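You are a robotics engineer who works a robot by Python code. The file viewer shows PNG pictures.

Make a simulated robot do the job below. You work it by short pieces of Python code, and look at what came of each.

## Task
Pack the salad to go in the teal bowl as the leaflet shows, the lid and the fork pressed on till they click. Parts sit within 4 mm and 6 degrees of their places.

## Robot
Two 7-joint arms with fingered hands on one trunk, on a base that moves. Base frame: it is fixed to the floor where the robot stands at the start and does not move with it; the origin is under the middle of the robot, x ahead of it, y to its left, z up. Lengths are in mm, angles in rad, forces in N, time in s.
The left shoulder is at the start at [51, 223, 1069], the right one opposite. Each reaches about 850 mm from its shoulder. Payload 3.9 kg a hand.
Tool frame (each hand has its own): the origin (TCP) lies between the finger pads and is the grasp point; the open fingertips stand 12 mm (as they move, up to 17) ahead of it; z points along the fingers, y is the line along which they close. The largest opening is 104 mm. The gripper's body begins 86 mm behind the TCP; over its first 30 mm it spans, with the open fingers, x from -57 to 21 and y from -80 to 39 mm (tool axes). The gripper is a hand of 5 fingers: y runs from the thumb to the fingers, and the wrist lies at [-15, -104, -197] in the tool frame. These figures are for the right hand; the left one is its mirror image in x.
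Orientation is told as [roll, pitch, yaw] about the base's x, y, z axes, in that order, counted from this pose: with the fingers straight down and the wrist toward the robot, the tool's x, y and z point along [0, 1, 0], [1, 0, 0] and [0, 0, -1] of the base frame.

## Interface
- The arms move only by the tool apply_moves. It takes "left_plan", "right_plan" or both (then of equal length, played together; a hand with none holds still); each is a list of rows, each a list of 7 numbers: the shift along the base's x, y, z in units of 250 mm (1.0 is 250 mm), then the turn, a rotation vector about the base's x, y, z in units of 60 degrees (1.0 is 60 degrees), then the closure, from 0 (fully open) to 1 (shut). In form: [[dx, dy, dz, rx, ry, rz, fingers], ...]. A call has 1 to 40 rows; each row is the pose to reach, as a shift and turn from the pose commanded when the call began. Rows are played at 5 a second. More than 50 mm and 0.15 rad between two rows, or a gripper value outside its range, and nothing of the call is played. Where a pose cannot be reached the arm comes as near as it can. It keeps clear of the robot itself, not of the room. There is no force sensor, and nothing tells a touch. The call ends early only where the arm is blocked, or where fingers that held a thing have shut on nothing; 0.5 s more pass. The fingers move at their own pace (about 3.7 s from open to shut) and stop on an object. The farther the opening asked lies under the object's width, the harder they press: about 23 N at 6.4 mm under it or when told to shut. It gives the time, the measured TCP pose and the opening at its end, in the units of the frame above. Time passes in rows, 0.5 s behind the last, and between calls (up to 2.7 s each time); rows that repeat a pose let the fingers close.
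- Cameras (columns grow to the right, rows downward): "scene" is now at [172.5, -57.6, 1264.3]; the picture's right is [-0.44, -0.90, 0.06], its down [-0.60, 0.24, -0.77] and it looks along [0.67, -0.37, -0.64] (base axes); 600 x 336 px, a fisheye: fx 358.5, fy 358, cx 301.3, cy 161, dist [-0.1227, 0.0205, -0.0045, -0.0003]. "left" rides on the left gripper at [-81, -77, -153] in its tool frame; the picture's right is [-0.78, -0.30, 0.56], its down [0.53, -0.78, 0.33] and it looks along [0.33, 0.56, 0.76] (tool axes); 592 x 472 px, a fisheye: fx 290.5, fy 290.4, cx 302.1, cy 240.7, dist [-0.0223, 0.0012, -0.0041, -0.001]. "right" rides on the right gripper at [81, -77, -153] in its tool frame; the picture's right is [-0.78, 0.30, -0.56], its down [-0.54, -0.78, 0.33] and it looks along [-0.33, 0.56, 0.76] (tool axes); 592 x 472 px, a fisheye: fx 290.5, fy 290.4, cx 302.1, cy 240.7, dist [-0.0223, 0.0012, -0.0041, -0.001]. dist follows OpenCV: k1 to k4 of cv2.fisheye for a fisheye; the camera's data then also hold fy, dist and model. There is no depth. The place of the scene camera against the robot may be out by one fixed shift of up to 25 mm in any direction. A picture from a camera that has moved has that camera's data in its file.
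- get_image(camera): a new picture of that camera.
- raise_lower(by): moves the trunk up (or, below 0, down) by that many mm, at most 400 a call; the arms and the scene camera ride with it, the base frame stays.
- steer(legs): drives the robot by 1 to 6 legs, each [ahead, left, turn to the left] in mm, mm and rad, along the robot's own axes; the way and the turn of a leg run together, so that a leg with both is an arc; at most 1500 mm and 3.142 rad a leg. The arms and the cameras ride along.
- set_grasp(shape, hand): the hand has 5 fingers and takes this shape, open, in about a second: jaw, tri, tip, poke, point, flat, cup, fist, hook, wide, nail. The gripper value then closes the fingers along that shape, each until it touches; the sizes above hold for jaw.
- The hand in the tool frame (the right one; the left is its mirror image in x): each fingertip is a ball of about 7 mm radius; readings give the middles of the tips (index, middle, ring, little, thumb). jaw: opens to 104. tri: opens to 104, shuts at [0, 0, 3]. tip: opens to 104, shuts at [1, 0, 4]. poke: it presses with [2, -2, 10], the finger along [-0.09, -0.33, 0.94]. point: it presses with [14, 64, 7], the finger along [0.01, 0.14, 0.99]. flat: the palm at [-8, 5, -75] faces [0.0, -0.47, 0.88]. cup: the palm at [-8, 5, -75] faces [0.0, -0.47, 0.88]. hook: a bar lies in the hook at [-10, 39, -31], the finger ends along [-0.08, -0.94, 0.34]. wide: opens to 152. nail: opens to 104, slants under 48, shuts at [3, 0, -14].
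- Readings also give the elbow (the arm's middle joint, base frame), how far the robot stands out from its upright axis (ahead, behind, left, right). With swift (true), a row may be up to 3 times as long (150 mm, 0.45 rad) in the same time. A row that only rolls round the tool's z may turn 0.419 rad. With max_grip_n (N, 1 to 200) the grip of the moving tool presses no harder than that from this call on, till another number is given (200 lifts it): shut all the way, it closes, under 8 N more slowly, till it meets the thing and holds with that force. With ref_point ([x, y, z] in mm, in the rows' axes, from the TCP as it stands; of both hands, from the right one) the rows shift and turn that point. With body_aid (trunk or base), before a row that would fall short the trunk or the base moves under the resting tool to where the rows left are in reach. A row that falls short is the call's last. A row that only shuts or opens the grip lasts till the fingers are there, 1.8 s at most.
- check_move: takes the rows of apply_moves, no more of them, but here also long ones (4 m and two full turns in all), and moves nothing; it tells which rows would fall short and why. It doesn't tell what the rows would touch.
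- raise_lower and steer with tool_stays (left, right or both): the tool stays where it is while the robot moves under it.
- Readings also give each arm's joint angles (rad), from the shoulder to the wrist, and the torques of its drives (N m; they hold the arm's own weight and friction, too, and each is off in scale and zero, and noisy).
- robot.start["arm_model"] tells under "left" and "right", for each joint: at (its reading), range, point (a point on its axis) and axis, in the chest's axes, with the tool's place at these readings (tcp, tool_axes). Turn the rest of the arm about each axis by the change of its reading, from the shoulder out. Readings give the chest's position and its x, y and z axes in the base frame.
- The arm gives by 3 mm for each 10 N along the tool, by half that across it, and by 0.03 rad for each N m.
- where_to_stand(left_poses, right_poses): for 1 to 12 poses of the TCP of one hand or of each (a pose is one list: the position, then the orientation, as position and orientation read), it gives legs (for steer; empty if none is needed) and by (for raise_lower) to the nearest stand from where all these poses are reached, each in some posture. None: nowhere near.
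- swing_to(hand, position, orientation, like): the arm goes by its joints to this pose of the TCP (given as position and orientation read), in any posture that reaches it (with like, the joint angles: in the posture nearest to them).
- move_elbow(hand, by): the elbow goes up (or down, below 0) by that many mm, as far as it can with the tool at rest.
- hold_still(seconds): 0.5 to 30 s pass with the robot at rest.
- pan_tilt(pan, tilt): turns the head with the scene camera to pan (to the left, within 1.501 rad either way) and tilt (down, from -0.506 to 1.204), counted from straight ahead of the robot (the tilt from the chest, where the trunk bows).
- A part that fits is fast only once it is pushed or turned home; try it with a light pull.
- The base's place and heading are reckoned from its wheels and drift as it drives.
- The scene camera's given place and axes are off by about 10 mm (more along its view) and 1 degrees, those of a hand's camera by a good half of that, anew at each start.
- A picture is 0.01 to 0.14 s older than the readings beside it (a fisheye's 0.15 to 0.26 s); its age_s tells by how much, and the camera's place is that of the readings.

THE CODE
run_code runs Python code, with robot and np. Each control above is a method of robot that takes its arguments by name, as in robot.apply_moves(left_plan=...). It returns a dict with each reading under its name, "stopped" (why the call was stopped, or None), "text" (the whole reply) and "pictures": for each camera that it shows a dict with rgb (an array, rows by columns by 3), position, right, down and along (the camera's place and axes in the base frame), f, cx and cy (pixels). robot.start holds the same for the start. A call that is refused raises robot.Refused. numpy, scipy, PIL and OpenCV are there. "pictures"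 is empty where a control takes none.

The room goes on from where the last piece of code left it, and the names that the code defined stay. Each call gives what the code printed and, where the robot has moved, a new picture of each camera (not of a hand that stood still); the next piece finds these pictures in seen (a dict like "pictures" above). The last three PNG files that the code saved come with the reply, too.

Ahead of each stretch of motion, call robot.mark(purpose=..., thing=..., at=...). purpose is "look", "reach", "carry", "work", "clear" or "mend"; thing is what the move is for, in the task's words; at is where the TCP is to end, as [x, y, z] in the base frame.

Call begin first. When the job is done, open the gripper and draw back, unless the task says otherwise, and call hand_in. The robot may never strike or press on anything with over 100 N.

Request:
begin()

```text
The code runs in /workdir/runs/start0.
time: 0.0
left_position: [497.8, -77.5, 1127.2]
left_orientation: [0.002, 0.001, 0.0]
left_gripper_width: 103.9
left_shape: jaw
left_fingertips: [[-6.5, 57.1, 1.9], [11.1, 58.3, 4.0], [28.0, 59.3, -0.2], [42.6, 57.5, -19.2], [0.7, -58.5, 1.7]]
left_joint angles: [1.963, -0.04, -1.018, 1.379, 1.023, -1.997, 1.183]
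left_joint torques: [16.1, 1.52, 5.54, -0.22, -0.78, 0.22, 0.13]
left_elbow: [363.2, 193.0, 1159.1]
right_position: [307.0, -456.6, 1175.7]
right_orientation: [0.002, 0.002, 0.0]
right_gripper_width: 103.5
right_shape: jaw
right_fingertips: [[6.1, 58.6, 3.2], [-10.1, 59.0, 4.3], [-28.3, 59.0, -0.1], [-43.3, 56.1, -18.6], [0.0, -59.9, 2.1]]
right_joint angles: [0.442, 1.696, 0.747, 1.812, 1.791, -1.923, 0.346]
right_joint torques: [3.88, 11.21, 3.2, -1.98, -0.31, 1.04, 0.19]
right_elbow: [48.6, -546.7, 1127.4]
trunk travel left (down, up): [-191.0, 200.0]
robot x, y, heading: [-0.2, -0.6, 0.002]
stands out: [574.0, 418.0, 283.0, 613.0]
chest position: [12.1, -3.2, 1073.8]
chest axes: [[0.9895, 0.0004, -0.1444], [0.0, 1.0, 0.0025], [0.1444, -0.0025, 0.9895]]
head pan, tilt: [-0.457, 0.564]
at 0 s; pictures: scene, right, left
```

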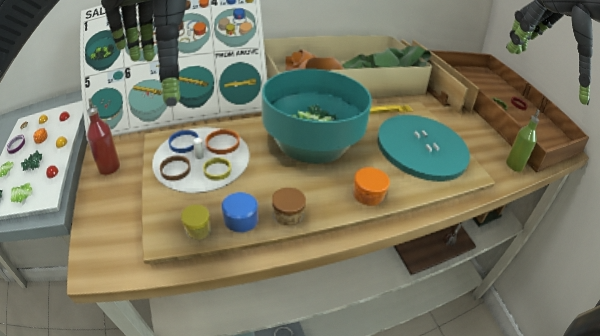

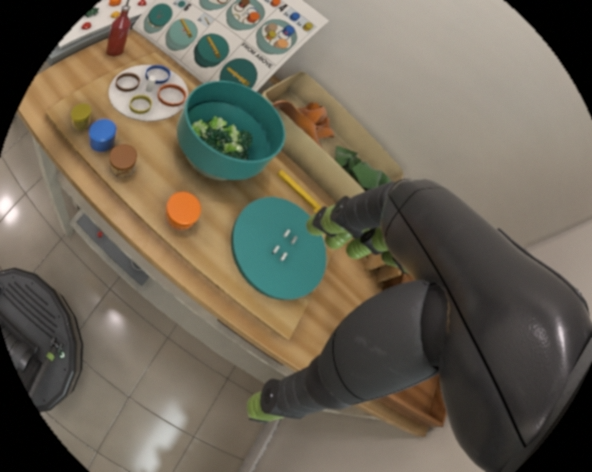

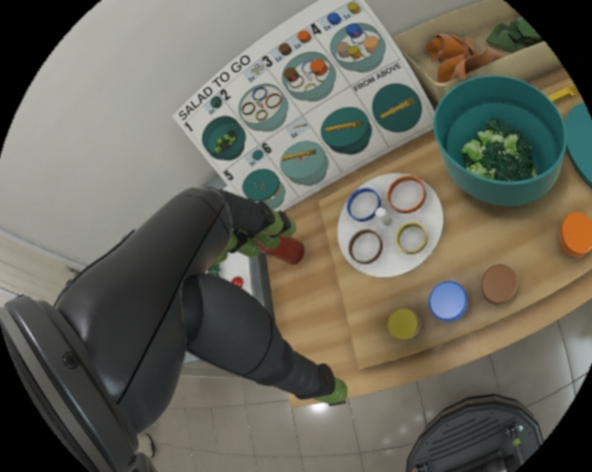

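```python
from PIL import Image
import cv2, json
print(robot.start.keys())
P=robot.start['pictures']
for k,p in P.items():
    print(k,{a:b for a,b in p.items() if a!='rgb'})
print(robot.start['arm_model'])
def up(p,box,s,name):
    rgb=p['rgb'] if isinstance(p,dict) else p
    im=Image.fromarray(np.asarray(rgb).astype(np.uint8)).crop(box)
    im=im.resize((int(im.width*s),int(im.height*s)),Image.BICUBIC); im.save(name)
up(P['left'],(160,0,450,230),4.5,'a.png')
up(P['scene'],(0,0,600,336),2.5,'b.png')
up(P['right'],(40,0,420,330),3.5,'c.png')
```

```text
dict_keys(['stopped', 'text', 'time', 'left_position', 'left_orientation', 'left_gripper_width', 'left_shape', 'left_fingertips', 'left_joint angles', 'left_joint torques', 'left_elbow', 'right_position', 'right_orientation', 'right_gripper_width', 'right_shape', 'right_fingertips', 'right_joint angles', 'right_joint torques', 'right_elbow', 'trunk travel left (down, up)', 'robot x, y, heading', 'stands out', 'chest position', 'chest axes', 'head pan, tilt', 'pictures', 'arm_model'])
scene {'position': array([ 172.5,  -57.6, 1264.3]), 'right': array([-0.4369, -0.8974,  0.0615]), 'down': array([-0.596 ,  0.2376, -0.767 ]), 'along': array([ 0.6738, -0.3717, -0.6387]), 'f': 358.5, 'cx': 301.3, 'cy': 161.0, 'fy': 358.0, 'dist': array([-0.1227,  0.0205, -0.0045, -0.0003]), 'model': 'fisheye', 'age_s': 0.16}
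right {'position': array([ 231.3, -376.9, 1328.2]), 'right': array([ 0.2973, -0.777 ,  0.5548]), 'down': array([-0.7766, -0.5349, -0.3328]), 'along': array([ 0.5553, -0.3319, -0.7625]), 'f': 290.5, 'cx': 302.1, 'cy': 240.7, 'fy': 290.4, 'dist': array([-0.0223,  0.0012, -0.0041, -0.001 ]), 'model': 'fisheye', 'age_s': 0.197}
left {'position': array([ 421.8, -158.1, 1279.4]), 'right': array([-0.2956, -0.7759, -0.5573]), 'down': array([-0.7779,  0.5341, -0.3311]), 'along': array([ 0.5546,  0.3356, -0.7615]), 'f': 290.5, 'cx': 302.1, 'cy': 240.7, 'fy': 290.4, 'dist': array([-0.0223,  0.0012, -0.0041, -0.001 ]), 'model': 'fisheye', 'age_s': 0.156}
{'left': {'at': [1.96367, -0.03997, -1.0177, 1.37829, 1.02311, -1.99753, 1.18368], 'range': [[-1.15192, 2.96706], [-0.40143, 2.56563], [-2.56563, 2.56563], [0.03491, 2.51327], [-2.86234, 2.86234], [-2.00713, 2.00713], [-3.00197, 3.00197]], 'point': [[39.0, 156.2, 0.1], [39.0, 225.7, 0.0], [129.7, 221.9, 37.6], [336.7, 195.9, 135.0], [350.6, 117.0, 192.9], [339.8, -55.9, 303.7], [378.9, -56.1, 265.0]], 'axis': [[-0.0004, -1.0, 0.0025], [-0.3836, 0.0024, 0.9235], [-0.9227, 0.0394, -0.3834], [0.3068, -0.527, -0.7925], [0.0524, 0.8408, -0.5388], [-0.6516, -0.3801, -0.6565], [-0.7106, 0.003, 0.7036]], 'slides': [False, False, False, False, False, False, False], 'tcp': [471.6, -71.7, 123.6], 'tool_axes': [[0.0001, 1.0, -0.0041], [0.9896, 0.0005, 0.1441], [0.1441, -0.0041, -0.9896]]}, 'right': {'at': [0.44244, 1.69611, 0.74683, 1.81148, 1.79071, -1.92353, 0.3454], 'range': [[-1.15192, 2.96706], [-0.40143, 2.56563], [-2.56563, 2.56563], [0.03491, 2.51327], [-2.86234, 2.86234], [-2.00713, 2.00713], [-3.00197, 3.00197]], 'point': [[38.9, -150.8, 0.9], [38.9, -220.3, 1.1], [33.6, -317.8, 12.4], [28.7, -543.5, 57.4], [65.8, -531.3, 148.1], [143.1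, -465.3, 326.9], [182.1, -465.5, 288.2]], 'axis': [[-0.0004, -1.0, 0.0025], [-0.9033, -0.0007, -0.4289], [-0.054, -0.9918, 0.1154], [-0.9259, 0.093, 0.366], [0.3759, 0.3211, 0.8693], [0.2378, -0.9401, 0.2444], [0.7106, -0.0031, -0.7035]], 'slides': [False, False, False, False, False, False, False], 'tcp': [274.8, -451.1, 146.7], 'tool_axes': [[0.0004, 1.0, -0.0041], [0.9896, 0.0002, 0.1441], [0.1441, -0.0041, -0.9895]]}}
at 0 s; pictures: a.png, b.png, c.png
```

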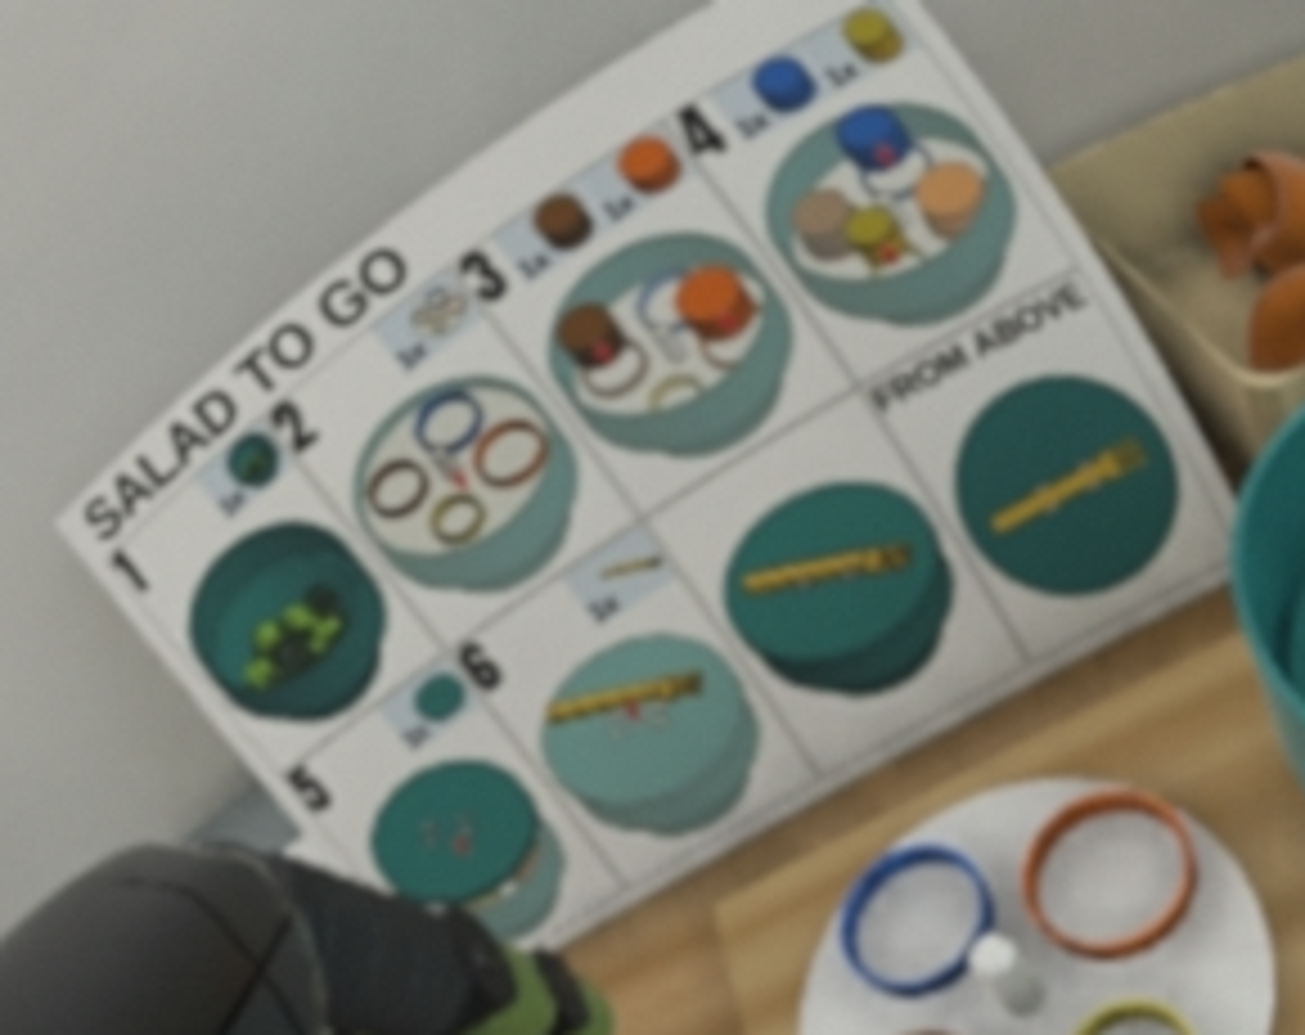

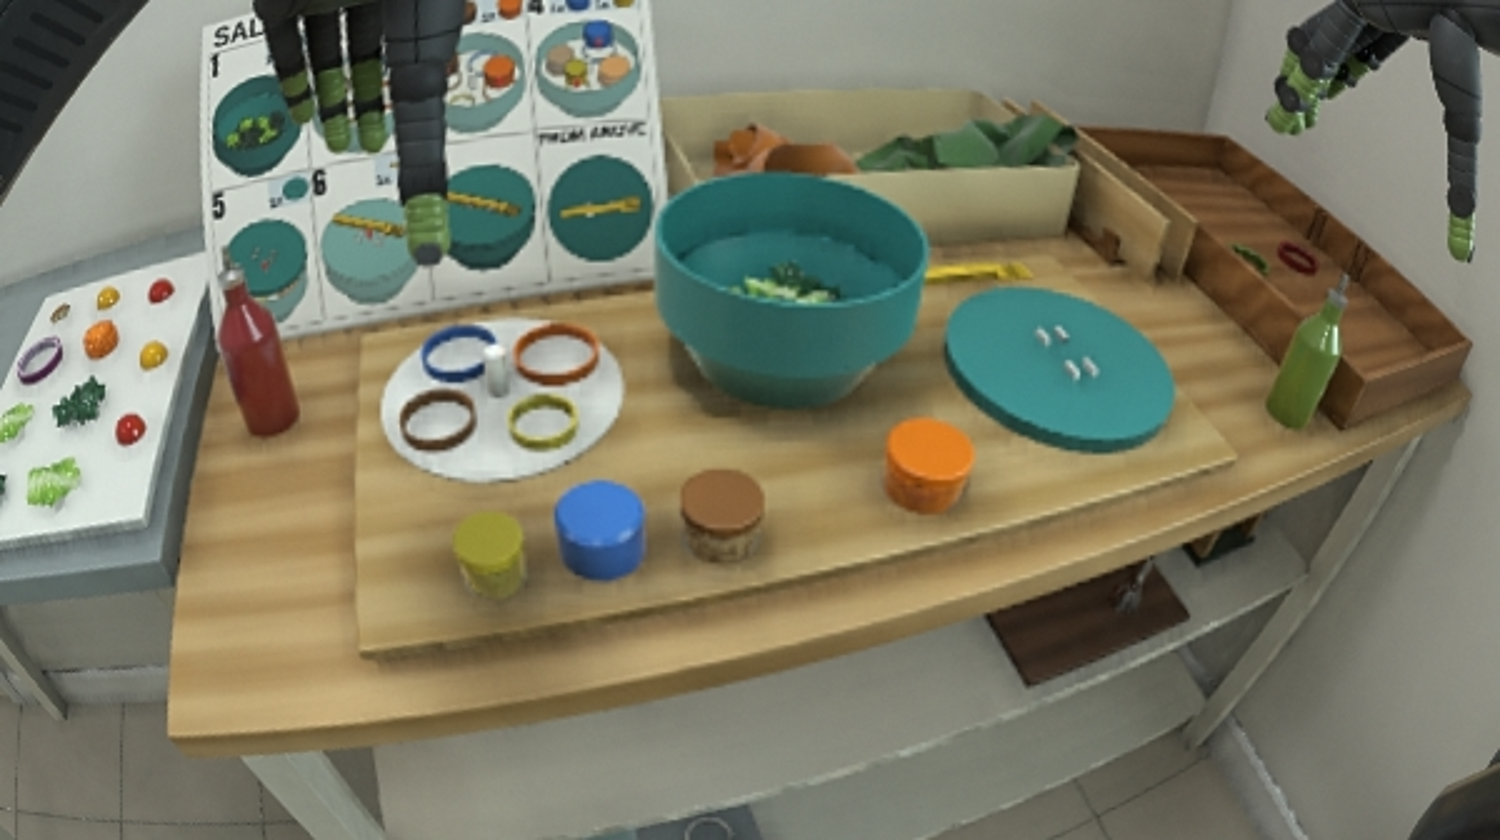

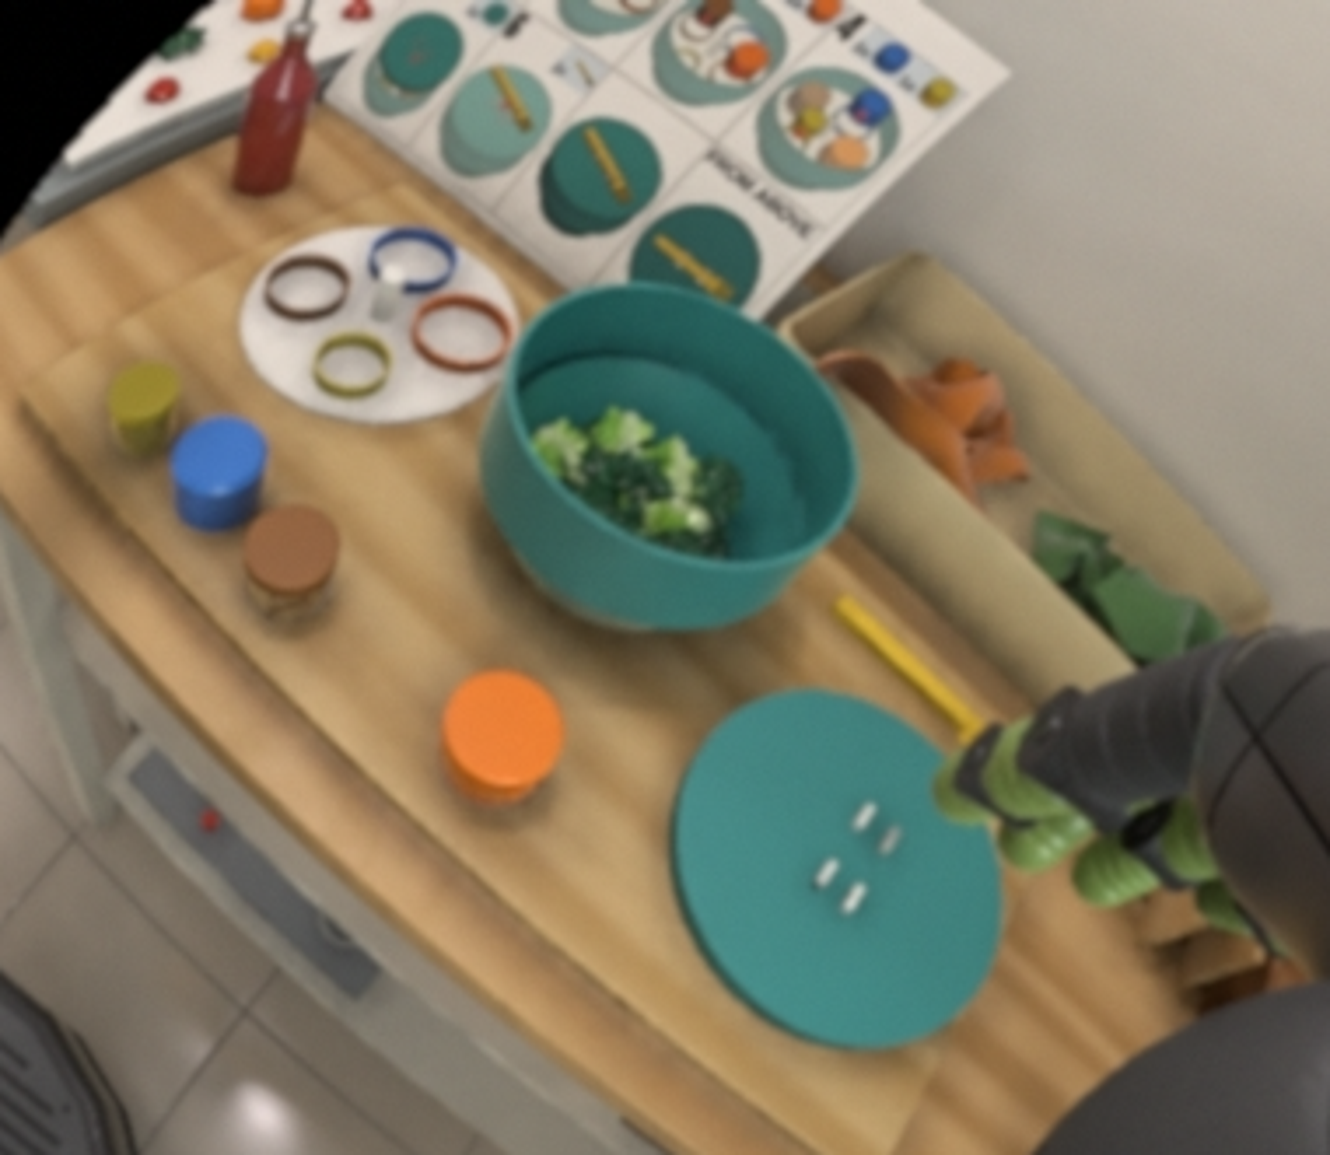

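```python
from scipy.spatial.transform import Rotation as Rot
from scipy.optimize import least_squares
def KD(p): return np.array([[p['f'],0,p['cx']],[0,p['fy'],p['cy']],[0,0,1.]]), np.array(p['dist'],float).reshape(4,1)
def camR(p):
    M=np.array([p['right'],p['down'],p['along']],float).T
    u,s,vt=np.linalg.svd(M); return u@vt
def ray(p,uv):
    uv=np.asarray(uv,float); sh=uv.shape
    uv=uv.reshape(-1,2)
    x=(uv[:,0]-p['cx'])/p['f']; y=(uv[:,1]-p['cy'])/p['fy']
    td=np.hypot(x,y); t=td.copy(); k=p['dist']
    for _ in range(15):
        f=t*(1+k[0]*t**2+k[1]*t**4+k[2]*t**6+k[3]*t**8)-td
        t=t-f/(1+3*k[0]*t**2+5*k[1]*t**4+7*k[2]*t**6+9*k[3]*t**8)
    s=np.sin(t)/np.maximum(td,1e-9)
    d=np.stack([x*s,y*s,np.cos(t)],1)@camR(p).T
    return d.reshape(sh[:-1]+(3,))
def proj(p,X):
    X=np.asarray(X,float); sh=X.shape
    c=(X.reshape(-1,3)-p['position'])@camR(p)
    r=np.hypot(c[:,0],c[:,1]); t=np.arctan2(r,c[:,2]); k=p['dist']
    td=t*(1+k[0]*t**2+k[1]*t**4+k[2]*t**6+k[3]*t**8)
    s=td/np.maximum(r,1e-9)
    return np.stack([p['cx']+p['f']*c[:,0]*s,p['cy']+p['fy']*c[:,1]*s],1).reshape(sh[:-1]+(2,))
def onz(p,uv,z):
    d=ray(p,uv); t=(z-p['position'][2])/d[...,2]
    return p['position']+d*np.asarray(t)[...,None]
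def tri(obs):
    A=np.zeros((3,3)); b=np.zeros(3)
    for p,uv in obs:
        d=ray(p,uv); M=np.eye(3)-np.outer(d,d); A+=M; b+=M@p['position']
    X=np.linalg.solve(A,b)
    return X,[np.round(proj(p,X)-uv,1) for p,uv in obs]
def ortho(p,z,x0,x1,y0,y1,s=2,name=None,grid=50):
    xs=np.arange(x1,x0,-1/s); ys=np.arange(y1,y0,-1/s)
    X,Y=np.meshgrid(xs,ys,indexing='ij')
    uv=proj(p,np.stack([X,Y,np.full_like(X,z)],-1)).astype(np.float32)
    im=cv2.remap(np.ascontiguousarray(p['rgb']).astype(np.uint8),uv[...,0],uv[...,1],cv2.INTER_CUBIC)
    if grid:
        ov=im.copy()
        for x in np.arange(np.ceil(x0/grid)*grid,x1,grid):
            r=int(round((x1-x)*s)); cv2.line(ov,(0,r),(im.shape[1],r),(255,255,255),1); cv2.putText(ov,str(int(x)),(2,r-2),0,0.45,(255,0,0),1)
        for y in np.arange(np.ceil(y0/grid)*grid,y1,grid):
            c=int(round((y1-y)*s)); cv2.line(ov,(c,0),(c,im.shape[0]),(255,255,255),1); cv2.putText(ov,str(int(y)),(c+2,12),0,0.45,(255,0,0),1)
        im=cv2.addWeighted(im,0.5,ov,0.5,0)
    if name: Image.fromarray(im).save(name)
    return im
np.set_printoptions(precision=2,suppress=True,linewidth=160)
S,L,R=P['scene'],P['left'],P['right']
up(L,(320,60,592,380),4,'a.png')
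def cr(x,y): return np.array([40+(x+.5)/3.5-.5,(y+.5)/3.5-.5])
def cs(x,y): return np.array([(x+.5)/2.5-.5,(y+.5)/2.5-.5])
pts={'olive':(cs(489,539),cr(145,392),(403,323)),
'blue':(cs(599,511),cr(219,457),(449,300)),
'brown':(cs(722,498),cr(292,547),(500,283)),
'orange':(cs(929,446),cr(503,726),(578,233)),
'knob':(cs(495,352),cr(393,274),(380.6,212.3)),
'ringolive':(cs(543,417),cr(353,362),(412,237)),
}
for k,(a,b,c) in pts.items():
    print(k,tri([(S,a),(R,b),(L,np.array(c))]), tri([(R,b),(L,np.array(c))]))
```

```text
olive (array([487.26, -83.02, 922.77]), [array([ 0.9, -1.4]), array([2.2, 0.8]), array([-3. ,  4.4])]) (array([484.75, -87.28, 931.32]), [array([ 2.6, -0.6]), array([-0.9,  4.1])])
blue (array([ 484.11, -145.94,  921.94]), [array([ 2.6, -0.6]), array([ 2.3, -0.2]), array([-3.8,  4.5])]) (array([ 481.1 , -149.66,  929.22]), [array([ 2.7, -0.8]), array([-0.6,  4.2])])
brown (array([ 468.07, -211.25,  921.61]), [array([ 3.6, -0.3]), array([ 2. , -0.8]), array([-3.9,  3.9])]) (array([ 465.1 , -214.22,  927.72]), [array([ 2.4, -0.8]), array([-0.4,  3.7])])
orange (array([ 458.18, -343.91,  917.9 ]), [array([4.8, 1.4]), array([ 0.8, -2.7]), array([-2.9,  1.3])]) (array([ 454.88, -346.65,  919.01]), [array([ 1.3, -0.6]), array([-0. ,  1.9])])
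knob (array([ 641.71, -125.57,  926.05]), [array([ 1.8, -1.9]), array([0.5, 1.6]), array([-3.5,  2.6])]) (array([ 630.27, -132.11,  942.13]), [array([ 0.8, -0.4]), array([0. , 1.3])])
ringolive (array([ 593.66, -144.3 ,  901.49]), [array([ 2.3, -1.2]), array([0.9, 0.8]), array([-3.6,  2.9])]) (array([ 585.9 , -149.53,  914.48]), [array([ 1.3, -0.5]), array([-0.1,  2. ])])
at 0 s; pictures: a.png
```

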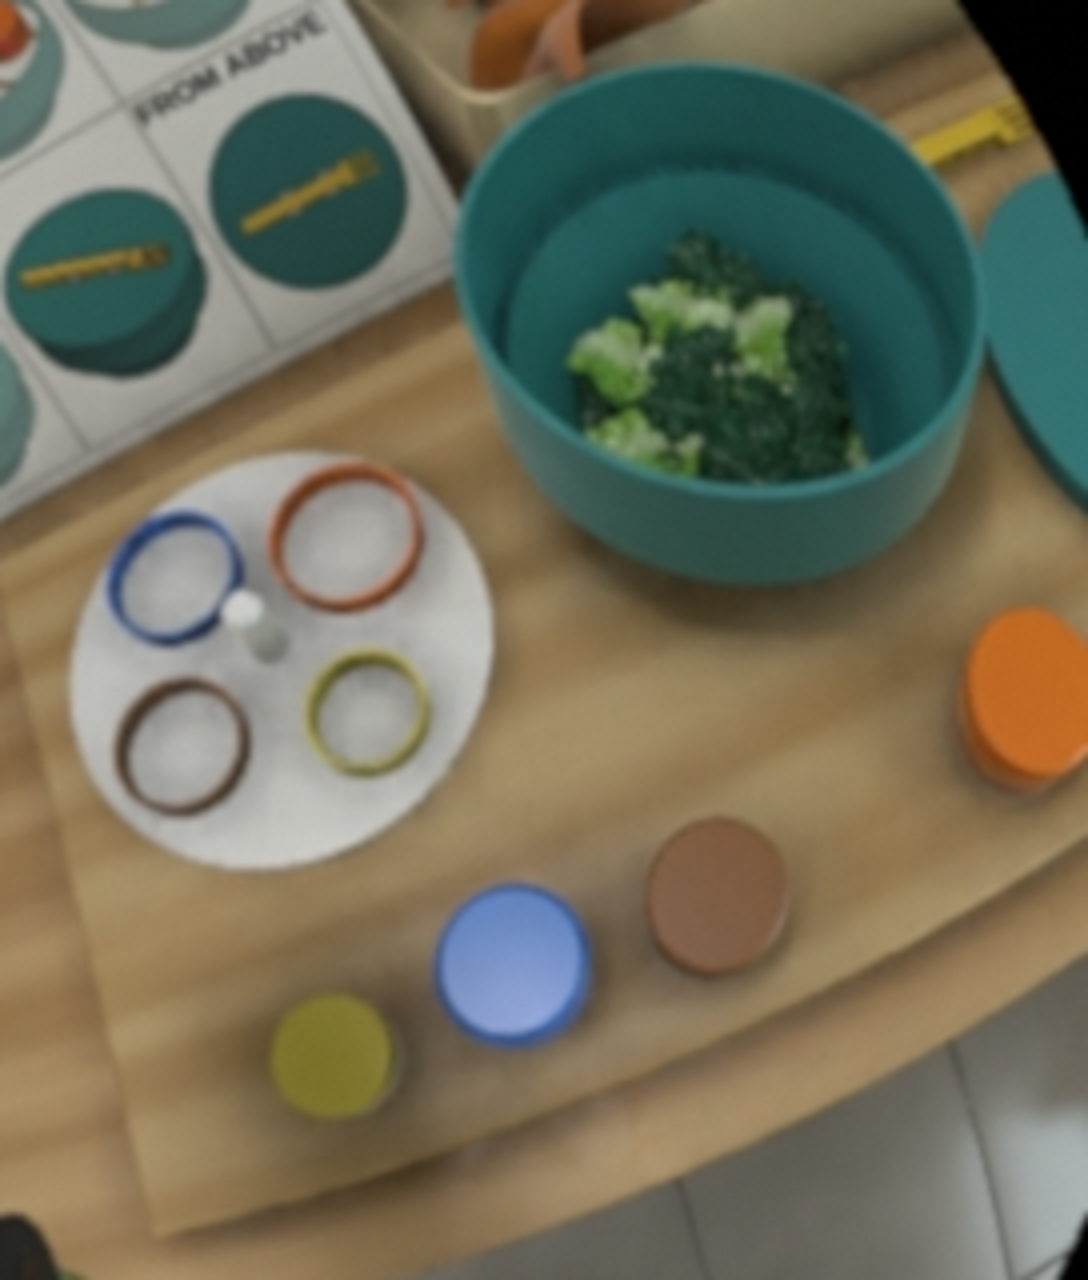

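```python
ortho(S,885,330,850,-750,100,1.7,'a.png')
ortho(R,885,330,850,-750,100,1.7,'b.png')
ortho(L,885,330,850,-750,100,1.7,'c.png')
```

```text
at 0 s; pictures: a.png, b.png, c.png
```

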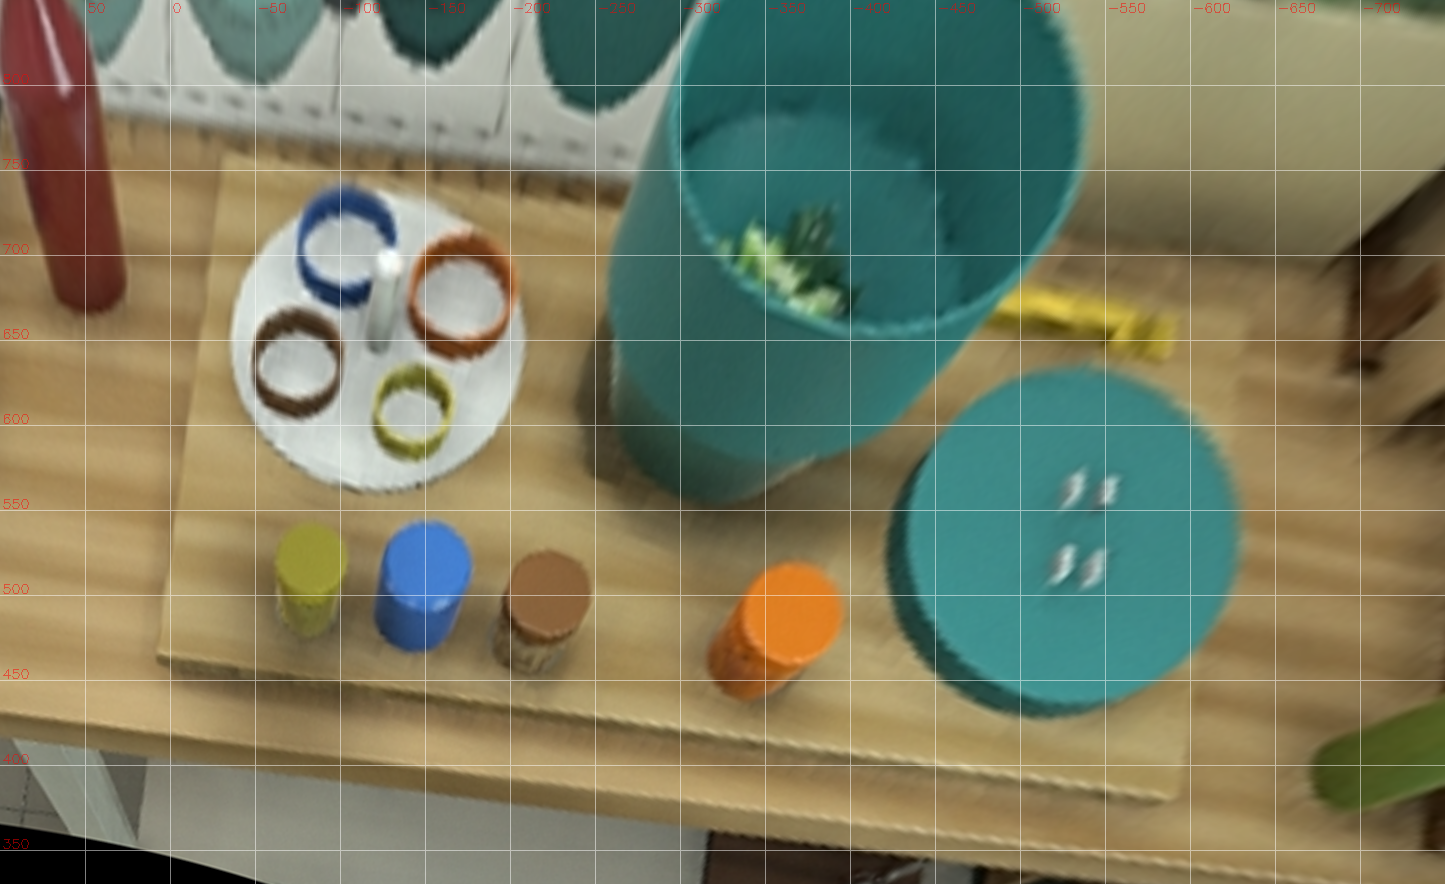

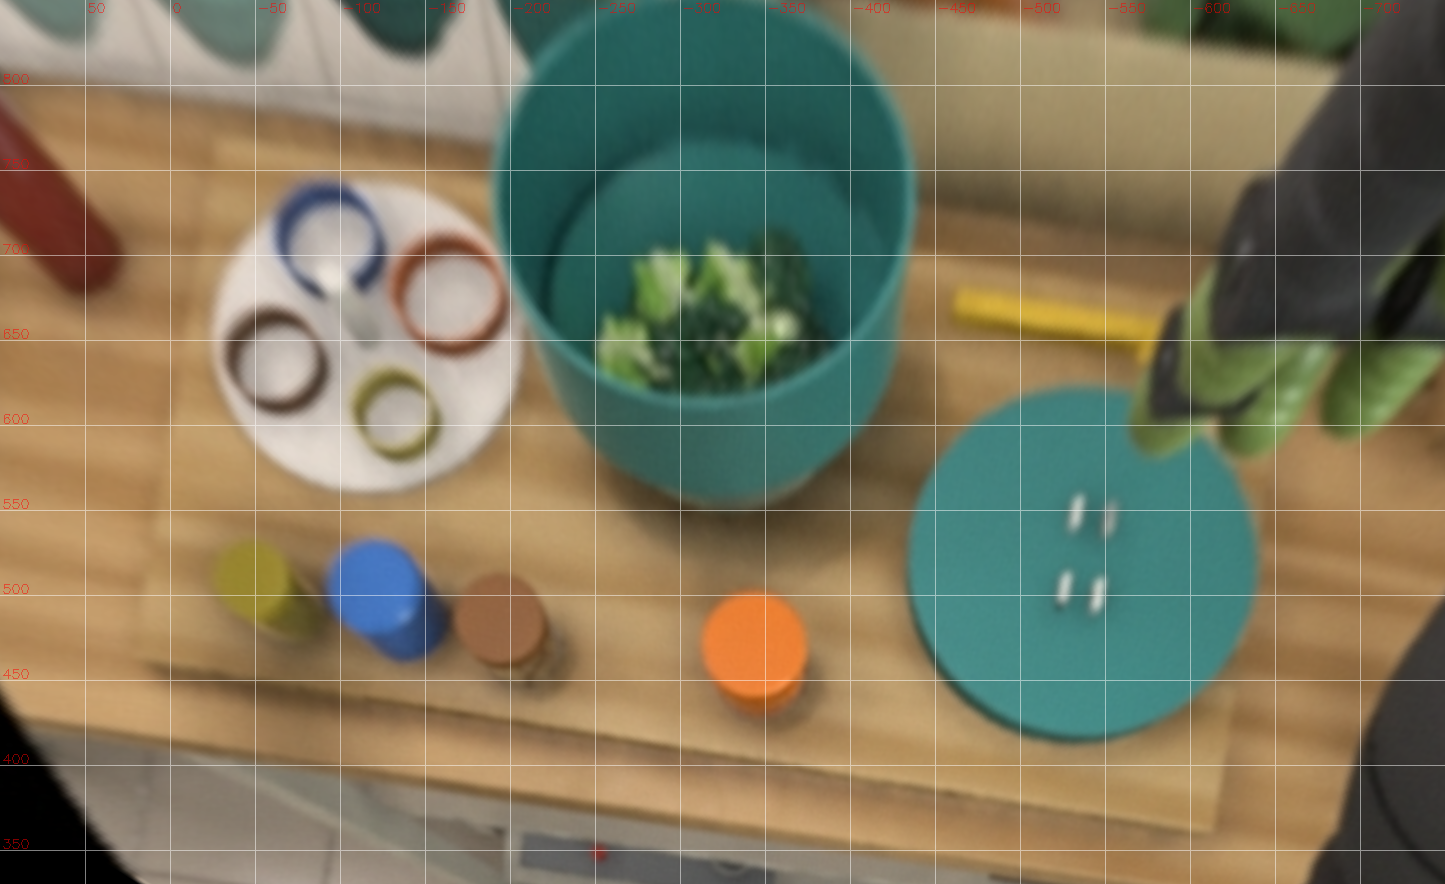

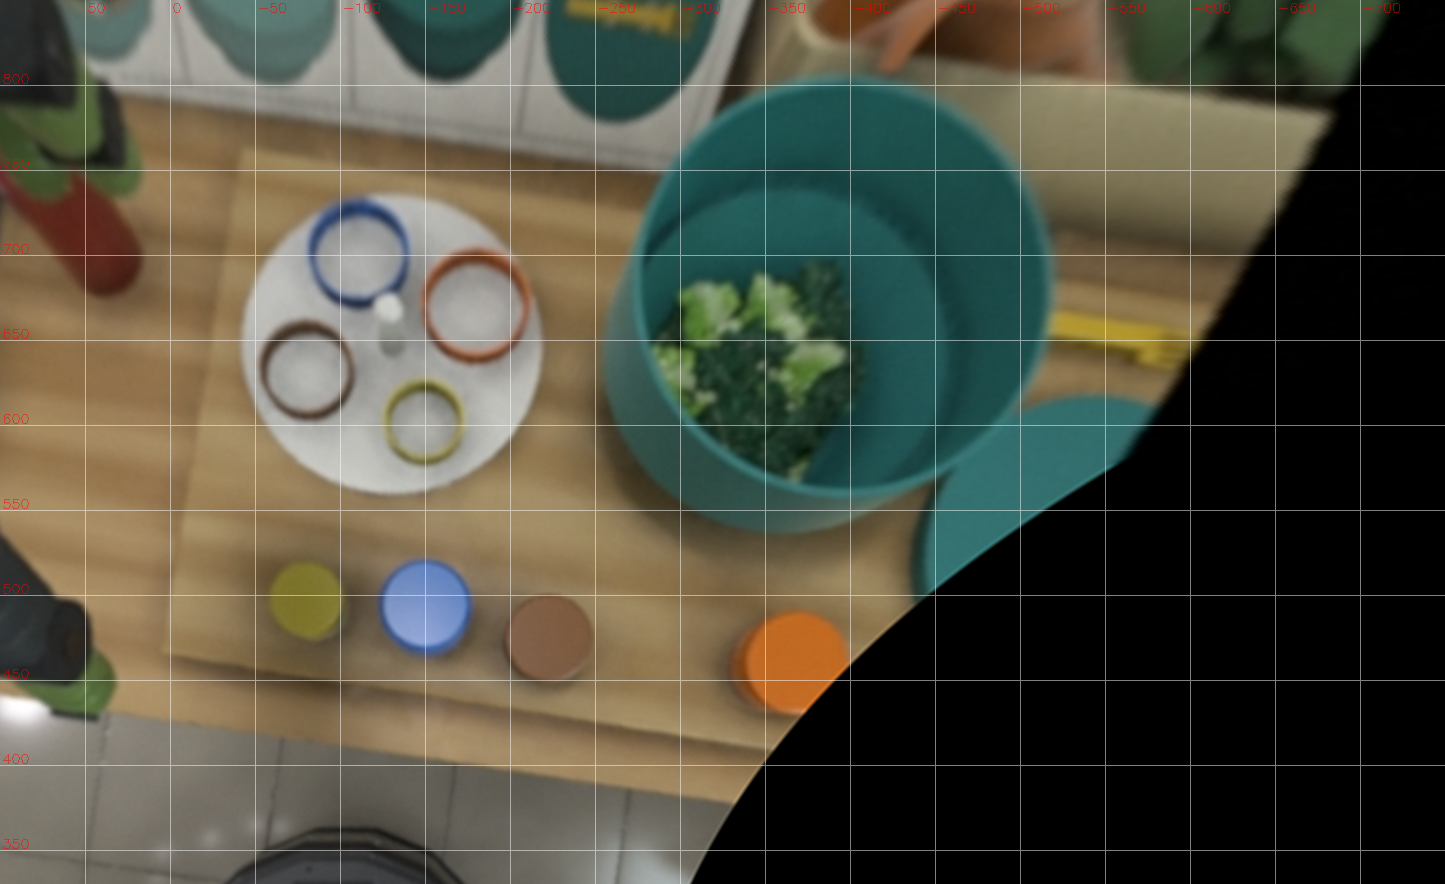

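```python
def cl(x,y): return np.array([160+(x+.5)/4.5-.5,(y+.5)/4.5-.5])
def planeview(p,O,U,V,w,h,s,name=None):
    a=np.arange(0,w,1/s); b=np.arange(0,h,1/s)
    B,A=np.meshgrid(b,a,indexing='ij')
    X=O+A[...,None]*U+B[...,None]*V
    uv=proj(p,X).astype(np.float32)
    im=cv2.remap(np.ascontiguousarray(p['rgb']).astype(np.uint8),uv[...,0],uv[...,1],cv2.INTER_CUBIC)
    if name: Image.fromarray(im).save(name)
    return im
a=tri([(L,cl(1066,485)),(S,cs(601,208)),(R,cr(696,262))]);b=tri([(L,cl(287,621)),(S,cs(262,125))]);c=tri([(L,cl(891,213)),(S,cs(587,64)),(R,cr(828,128))]);d=tri([(L,cl(455,832)),(S,cs(268,256)),(R,cr(421,52))])
print(a,b,c,d)
th=np.radians(-8.5); fw=np.array([np.cos(th),np.sin(th),0]); rt=np.array([np.sin(th),-np.cos(th),0])
v=a[0]-c[0]; v-=rt*(v@rt); v/=np.linalg.norm(v); print(v)
ims=[robot.get_image(camera='left')['pictures']['left']['rgb'].astype(float) for i in range(6)]
print(np.std(ims,0).mean())
La=dict(L); La['rgb']=np.mean(ims,0)
planeview(La,a[0]-rt*340-v*230,rt,v,420,310,3.6,'a.png');
planeview(S,a[0]-rt*340-v*230,rt,v,420,310,3.6,'b.png');
```

```text
(array([ 797.95, -251.32,  932.14]), [array([-4.1,  0.5]), array([ 2.5, -2.2]), array([-1.4,  2.3])]) (array([ 933.52,   36.67, 1021.39]), [array([0.3, 0. ]), array([-0.2, -0.2])]) (array([ 866.17, -261.63, 1037.27]), [array([-4.8,  0.1]), array([ 2.9, -1.4]), array([-1.6,  2.2])]) (array([836.04,  37.57, 941.22]), [array([-2.8,  1.8]), array([ 0.7, -2.3]), array([0.1, 2.3])])
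[-0.54  0.08 -0.84]
4.640026720971912
at 0 s; pictures: a.png, b.png
```

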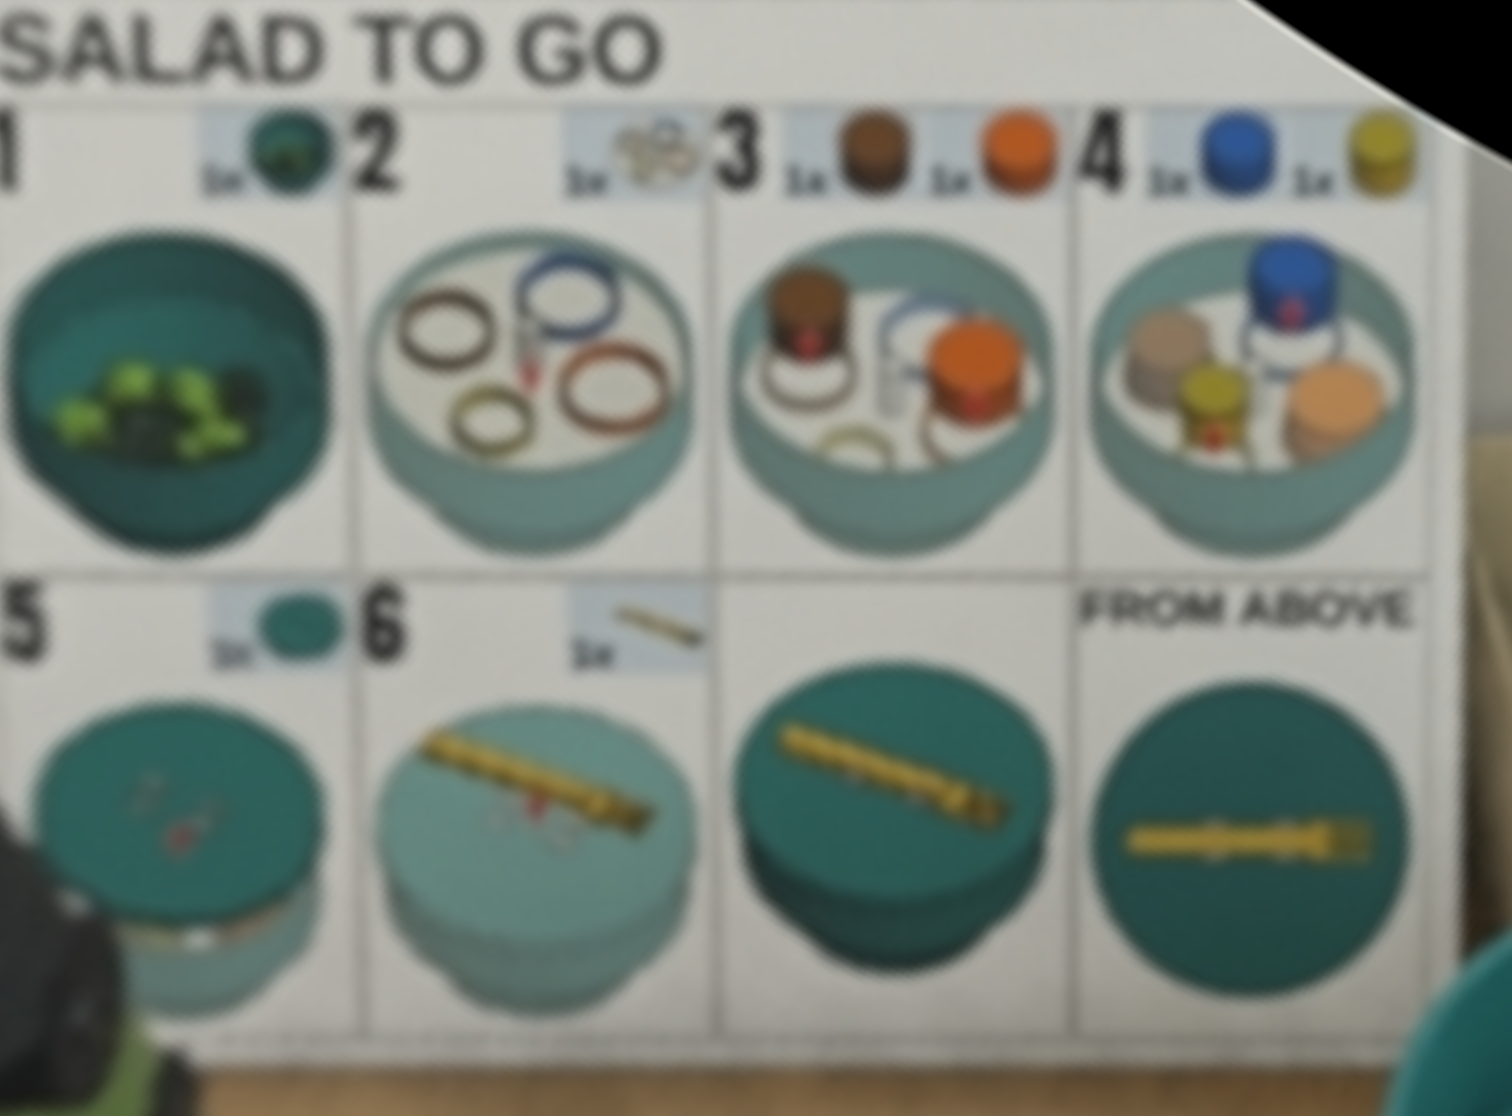

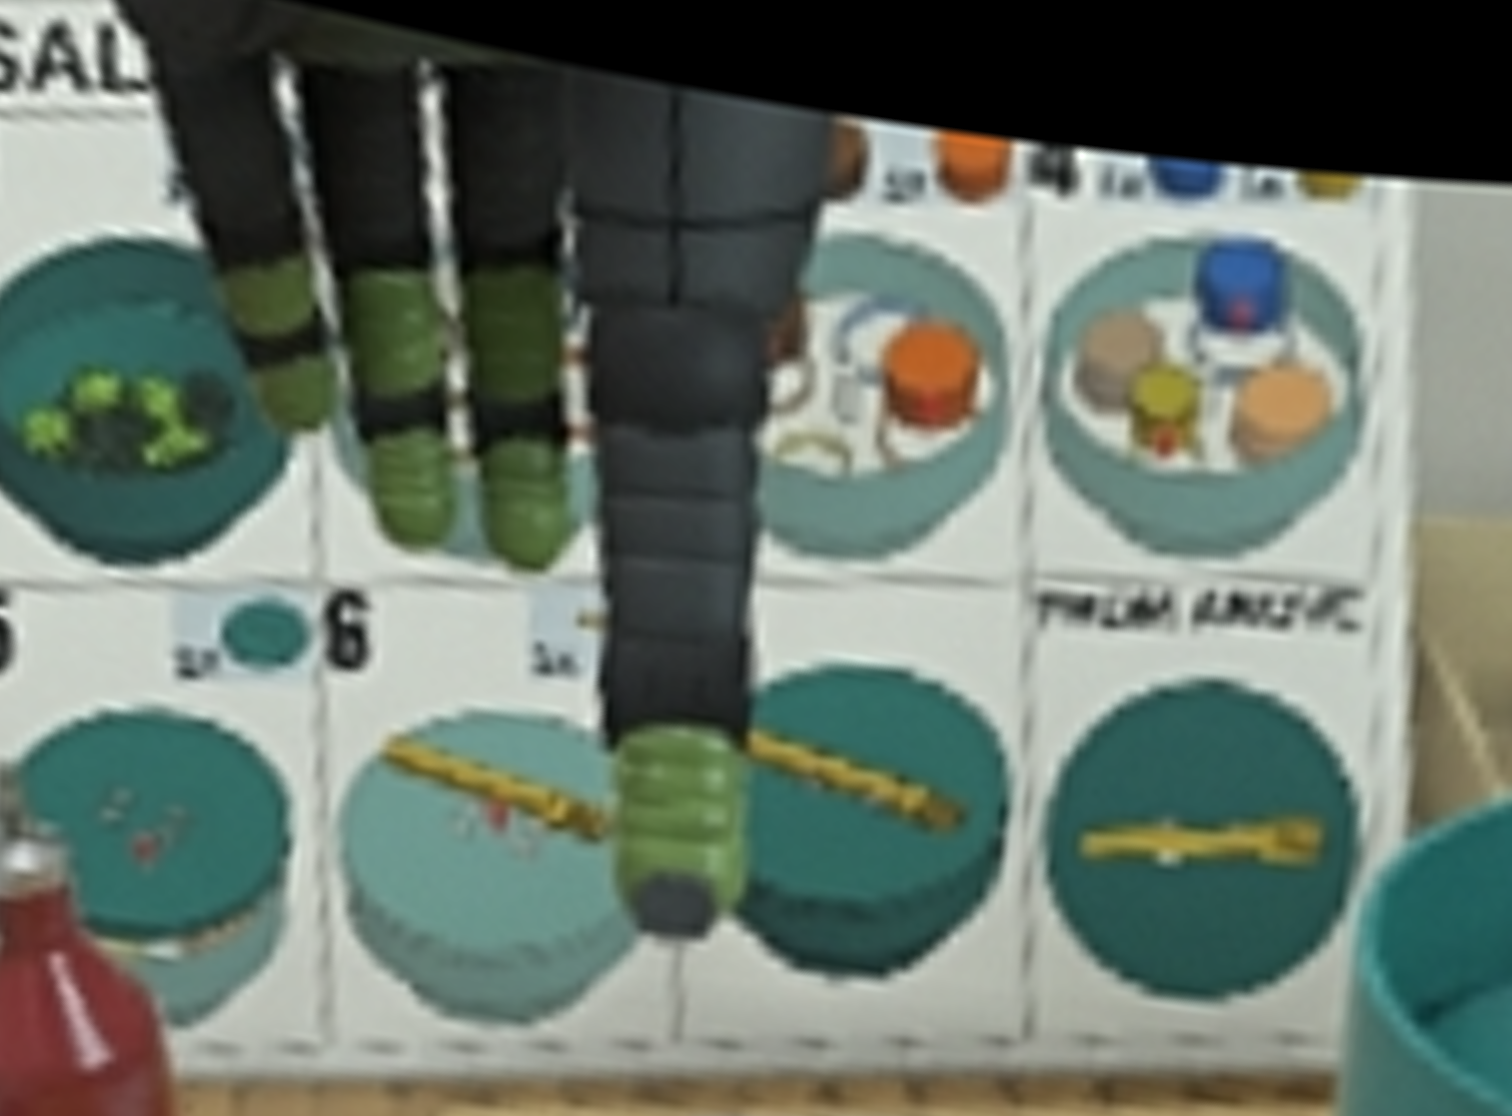

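```python
from scipy.ndimage import map_coordinates, gaussian_filter, gaussian_filter1d
R0=np.array([[0,1,0],[1,0,0],[0,0,-1.]]).T
def toolR(o): return Rot.from_euler('xyz',o).as_matrix()@R0
def snap(cam,n=6):
    rs=[robot.get_image(camera=cam) for i in range(n)]
    p=dict(rs[-1]['pictures'][cam]); p['rgb']=np.mean([r['pictures'][cam]['rgb'].astype(float) for r in rs],0); p['cam']=cam
    p['rd']={k:v for k,v in rs[-1].items() if k not in('pictures',)}
    return p
S0,L0,R0p=snap('scene'),snap('left'),snap('right')
print(S0['rd'])
def circ(c,r,a): return np.stack([c[0]+r*np.cos(a),c[1]+r*np.sin(a),np.full_like(a,c[2])],-1)
def show(p,box,s,name,curves=(),pts=()):
    x0,y0,x1,y1=[int(v) for v in box]
    im=Image.fromarray(np.clip(p['rgb'],0,255).astype(np.uint8)).crop((x0,y0,x1,y1))
    im=np.array(im.resize((int(im.width*s),int(im.height*s)),Image.BICUBIC))
    f=lambda uv:((np.asarray(uv)-[x0,y0]+.5)*s-.5)
    for c in curves:
        for q in f(c): cv2.circle(im,tuple(int(round(v)) for v in q),1,(255,0,255),-1)
    for c in pts:
        for q in f(np.asarray(c).reshape(-1,2)): cv2.circle(im,tuple(int(round(v)) for v in q),2,(255,0,0),-1)
    if name: Image.fromarray(im).save(name)
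    return im
for nm,ps in {'tray':[[640,-127,915,0,0,0.35],[640,-127,1050,0,0,0.35],[615,-325,1050,0,0,-0.15]],
 'cups':[[485,-85,910,0,0,0.8],[485,-85,910,0,0,1.4],[560,-320,1050,0,0,1.4],[670,-330,1050,0,0,1.4]],
 'lid':[[510,-520,900,0,0,1.42],[510,-520,900,0,0,-0.15],[510,-520,1030,0,0,1.42],[615,-325,1030,0,0,1.42],[650,-520,890,0,0,-0.15]],
 'lid2':[[510,-520,900,0,0,-1.72],[615,-325,1030,0,0,-1.72]]}.items():
    print(nm,robot.where_to_stand(right_poses=ps)['text'])
print(robot.where_to_stand(left_poses=[[640,-127,915,0,0,-0.3],[615,-325,1050,0,0,-0.8],[615,-325,970,0,0,-0.8]])['text'])
```

```text
{'stopped': None, 'text': 'taken', 'taken': ''}
tray legs: [[75.0, 0.0, 0.0]]
by: 0.0
cups legs: [[150.0, -150.0, 0.0]]
by: 0.0
lid legs: [[150.0, -75.0, 0.0]]
by: 0.0
lid2 legs: [[75.0, 0.0, 0.0]]
by: 0.0
legs: [[150.0, -150.0, 0.0]]
by: 0.0
at 0 s; pictures: scene
```

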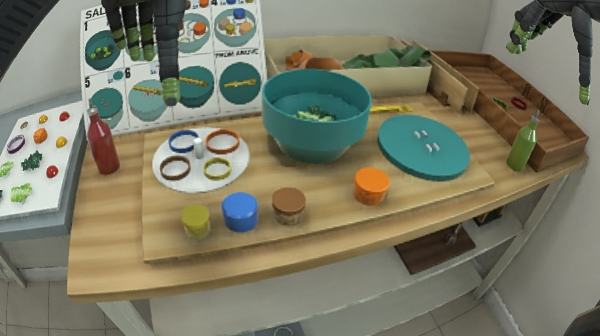

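```python
AM=robot.start['arm_model']
def fk(hand,q,full=False):
    m=AM[hand]; Rm=np.eye(3); t=np.zeros(3); pts=[]
    for i in range(7):
        a=np.array(m['axis'][i]); a/=np.linalg.norm(a); p=np.array(m['point'][i])
        pts.append(Rm@p+t)
        Ri=Rot.from_rotvec(a*(q[i]-m['at'][i])).as_matrix()
        t=t+Rm@(p-Ri@p); Rm=Rm@Ri
    pos=Rm@np.array(m['tcp'])+t; Rt=Rm@np.array(m['tool_axes']).T
    return (pos,Rt,pts) if full else (pos,Rt)
st=robot.start
CH=(np.array(st['chest position']),np.array(st['chest axes']).T)
p,Rt=fk('right',st['right_joint angles']); print(CH[0]+CH[1]@p, CH[1]@Rt)
def ik(hand,pos,Rt,ch,q0):
    rg=np.array(AM[hand]['range']); mid=rg.mean(1); half=(rg[:,1]-rg[:,0])/2
    pc=ch[1].T@(np.array(pos)-ch[0]); Rc=ch[1].T@Rt
    def f(q):
        p,Rr=fk(hand,q); return np.r_[p-pc,200*Rot.from_matrix(Rr@Rc.T).as_rotvec(),1.0*((q-mid)/half)**3]
    s=least_squares(f,np.clip(q0,rg[:,0]+.01,rg[:,1]-.01),bounds=(rg[:,0],rg[:,1]),max_nfev=60)
    return s.x,np.linalg.norm(s.fun[:6]),np.min(np.minimum(s.x-rg[:,0],rg[:,1]-s.x))
for z in (0,100,200,300): print(z,onz(L,[[490,397],[412,452],[541,440]],z),onz(R,[[81,345],[45,275],[70,398]],z))
up(R0p,(0,150,330,472),4,'a.png')
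up(L0,(280,330,592,472),4,'b.png')
```

```text
[ 305.3  -454.35 1178.06] [[-0.  1. -0.]
 [ 1.  0. -0.]
 [-0. -0. -1.]]
0 [[ 181.72 -122.53    0.  ]
 [  88.74  275.14    0.  ]
 [-144.88 -267.8     0.  ]] [[ 110.1  -186.76    0.  ]
 [ 268.09  118.88    0.  ]
 [-137.21 -231.51    0.  ]]
100 [[ 200.48 -125.31  100.  ]
 [ 114.77  241.27  100.  ]
 [-100.59 -259.22  100.  ]] [[ 119.22 -201.07  100.  ]
 [ 265.32   81.55  100.  ]
 [-109.47 -242.45  100.  ]]
200 [[ 219.25 -128.09  200.  ]
 [ 140.8   207.41  200.  ]
 [ -56.3  -250.65  200.  ]] [[ 128.35 -215.39  200.  ]
 [ 262.55   44.23  200.  ]
 [ -81.72 -253.4   200.  ]]
300 [[ 238.01 -130.87  300.  ]
 [ 166.84  173.55  300.  ]
 [ -12.01 -242.07  300.  ]] [[ 137.47 -229.7   300.  ]
 [ 259.78    6.9   300.  ]
 [ -53.98 -264.35  300.  ]]
at 0 s; pictures: a.png, b.png
```

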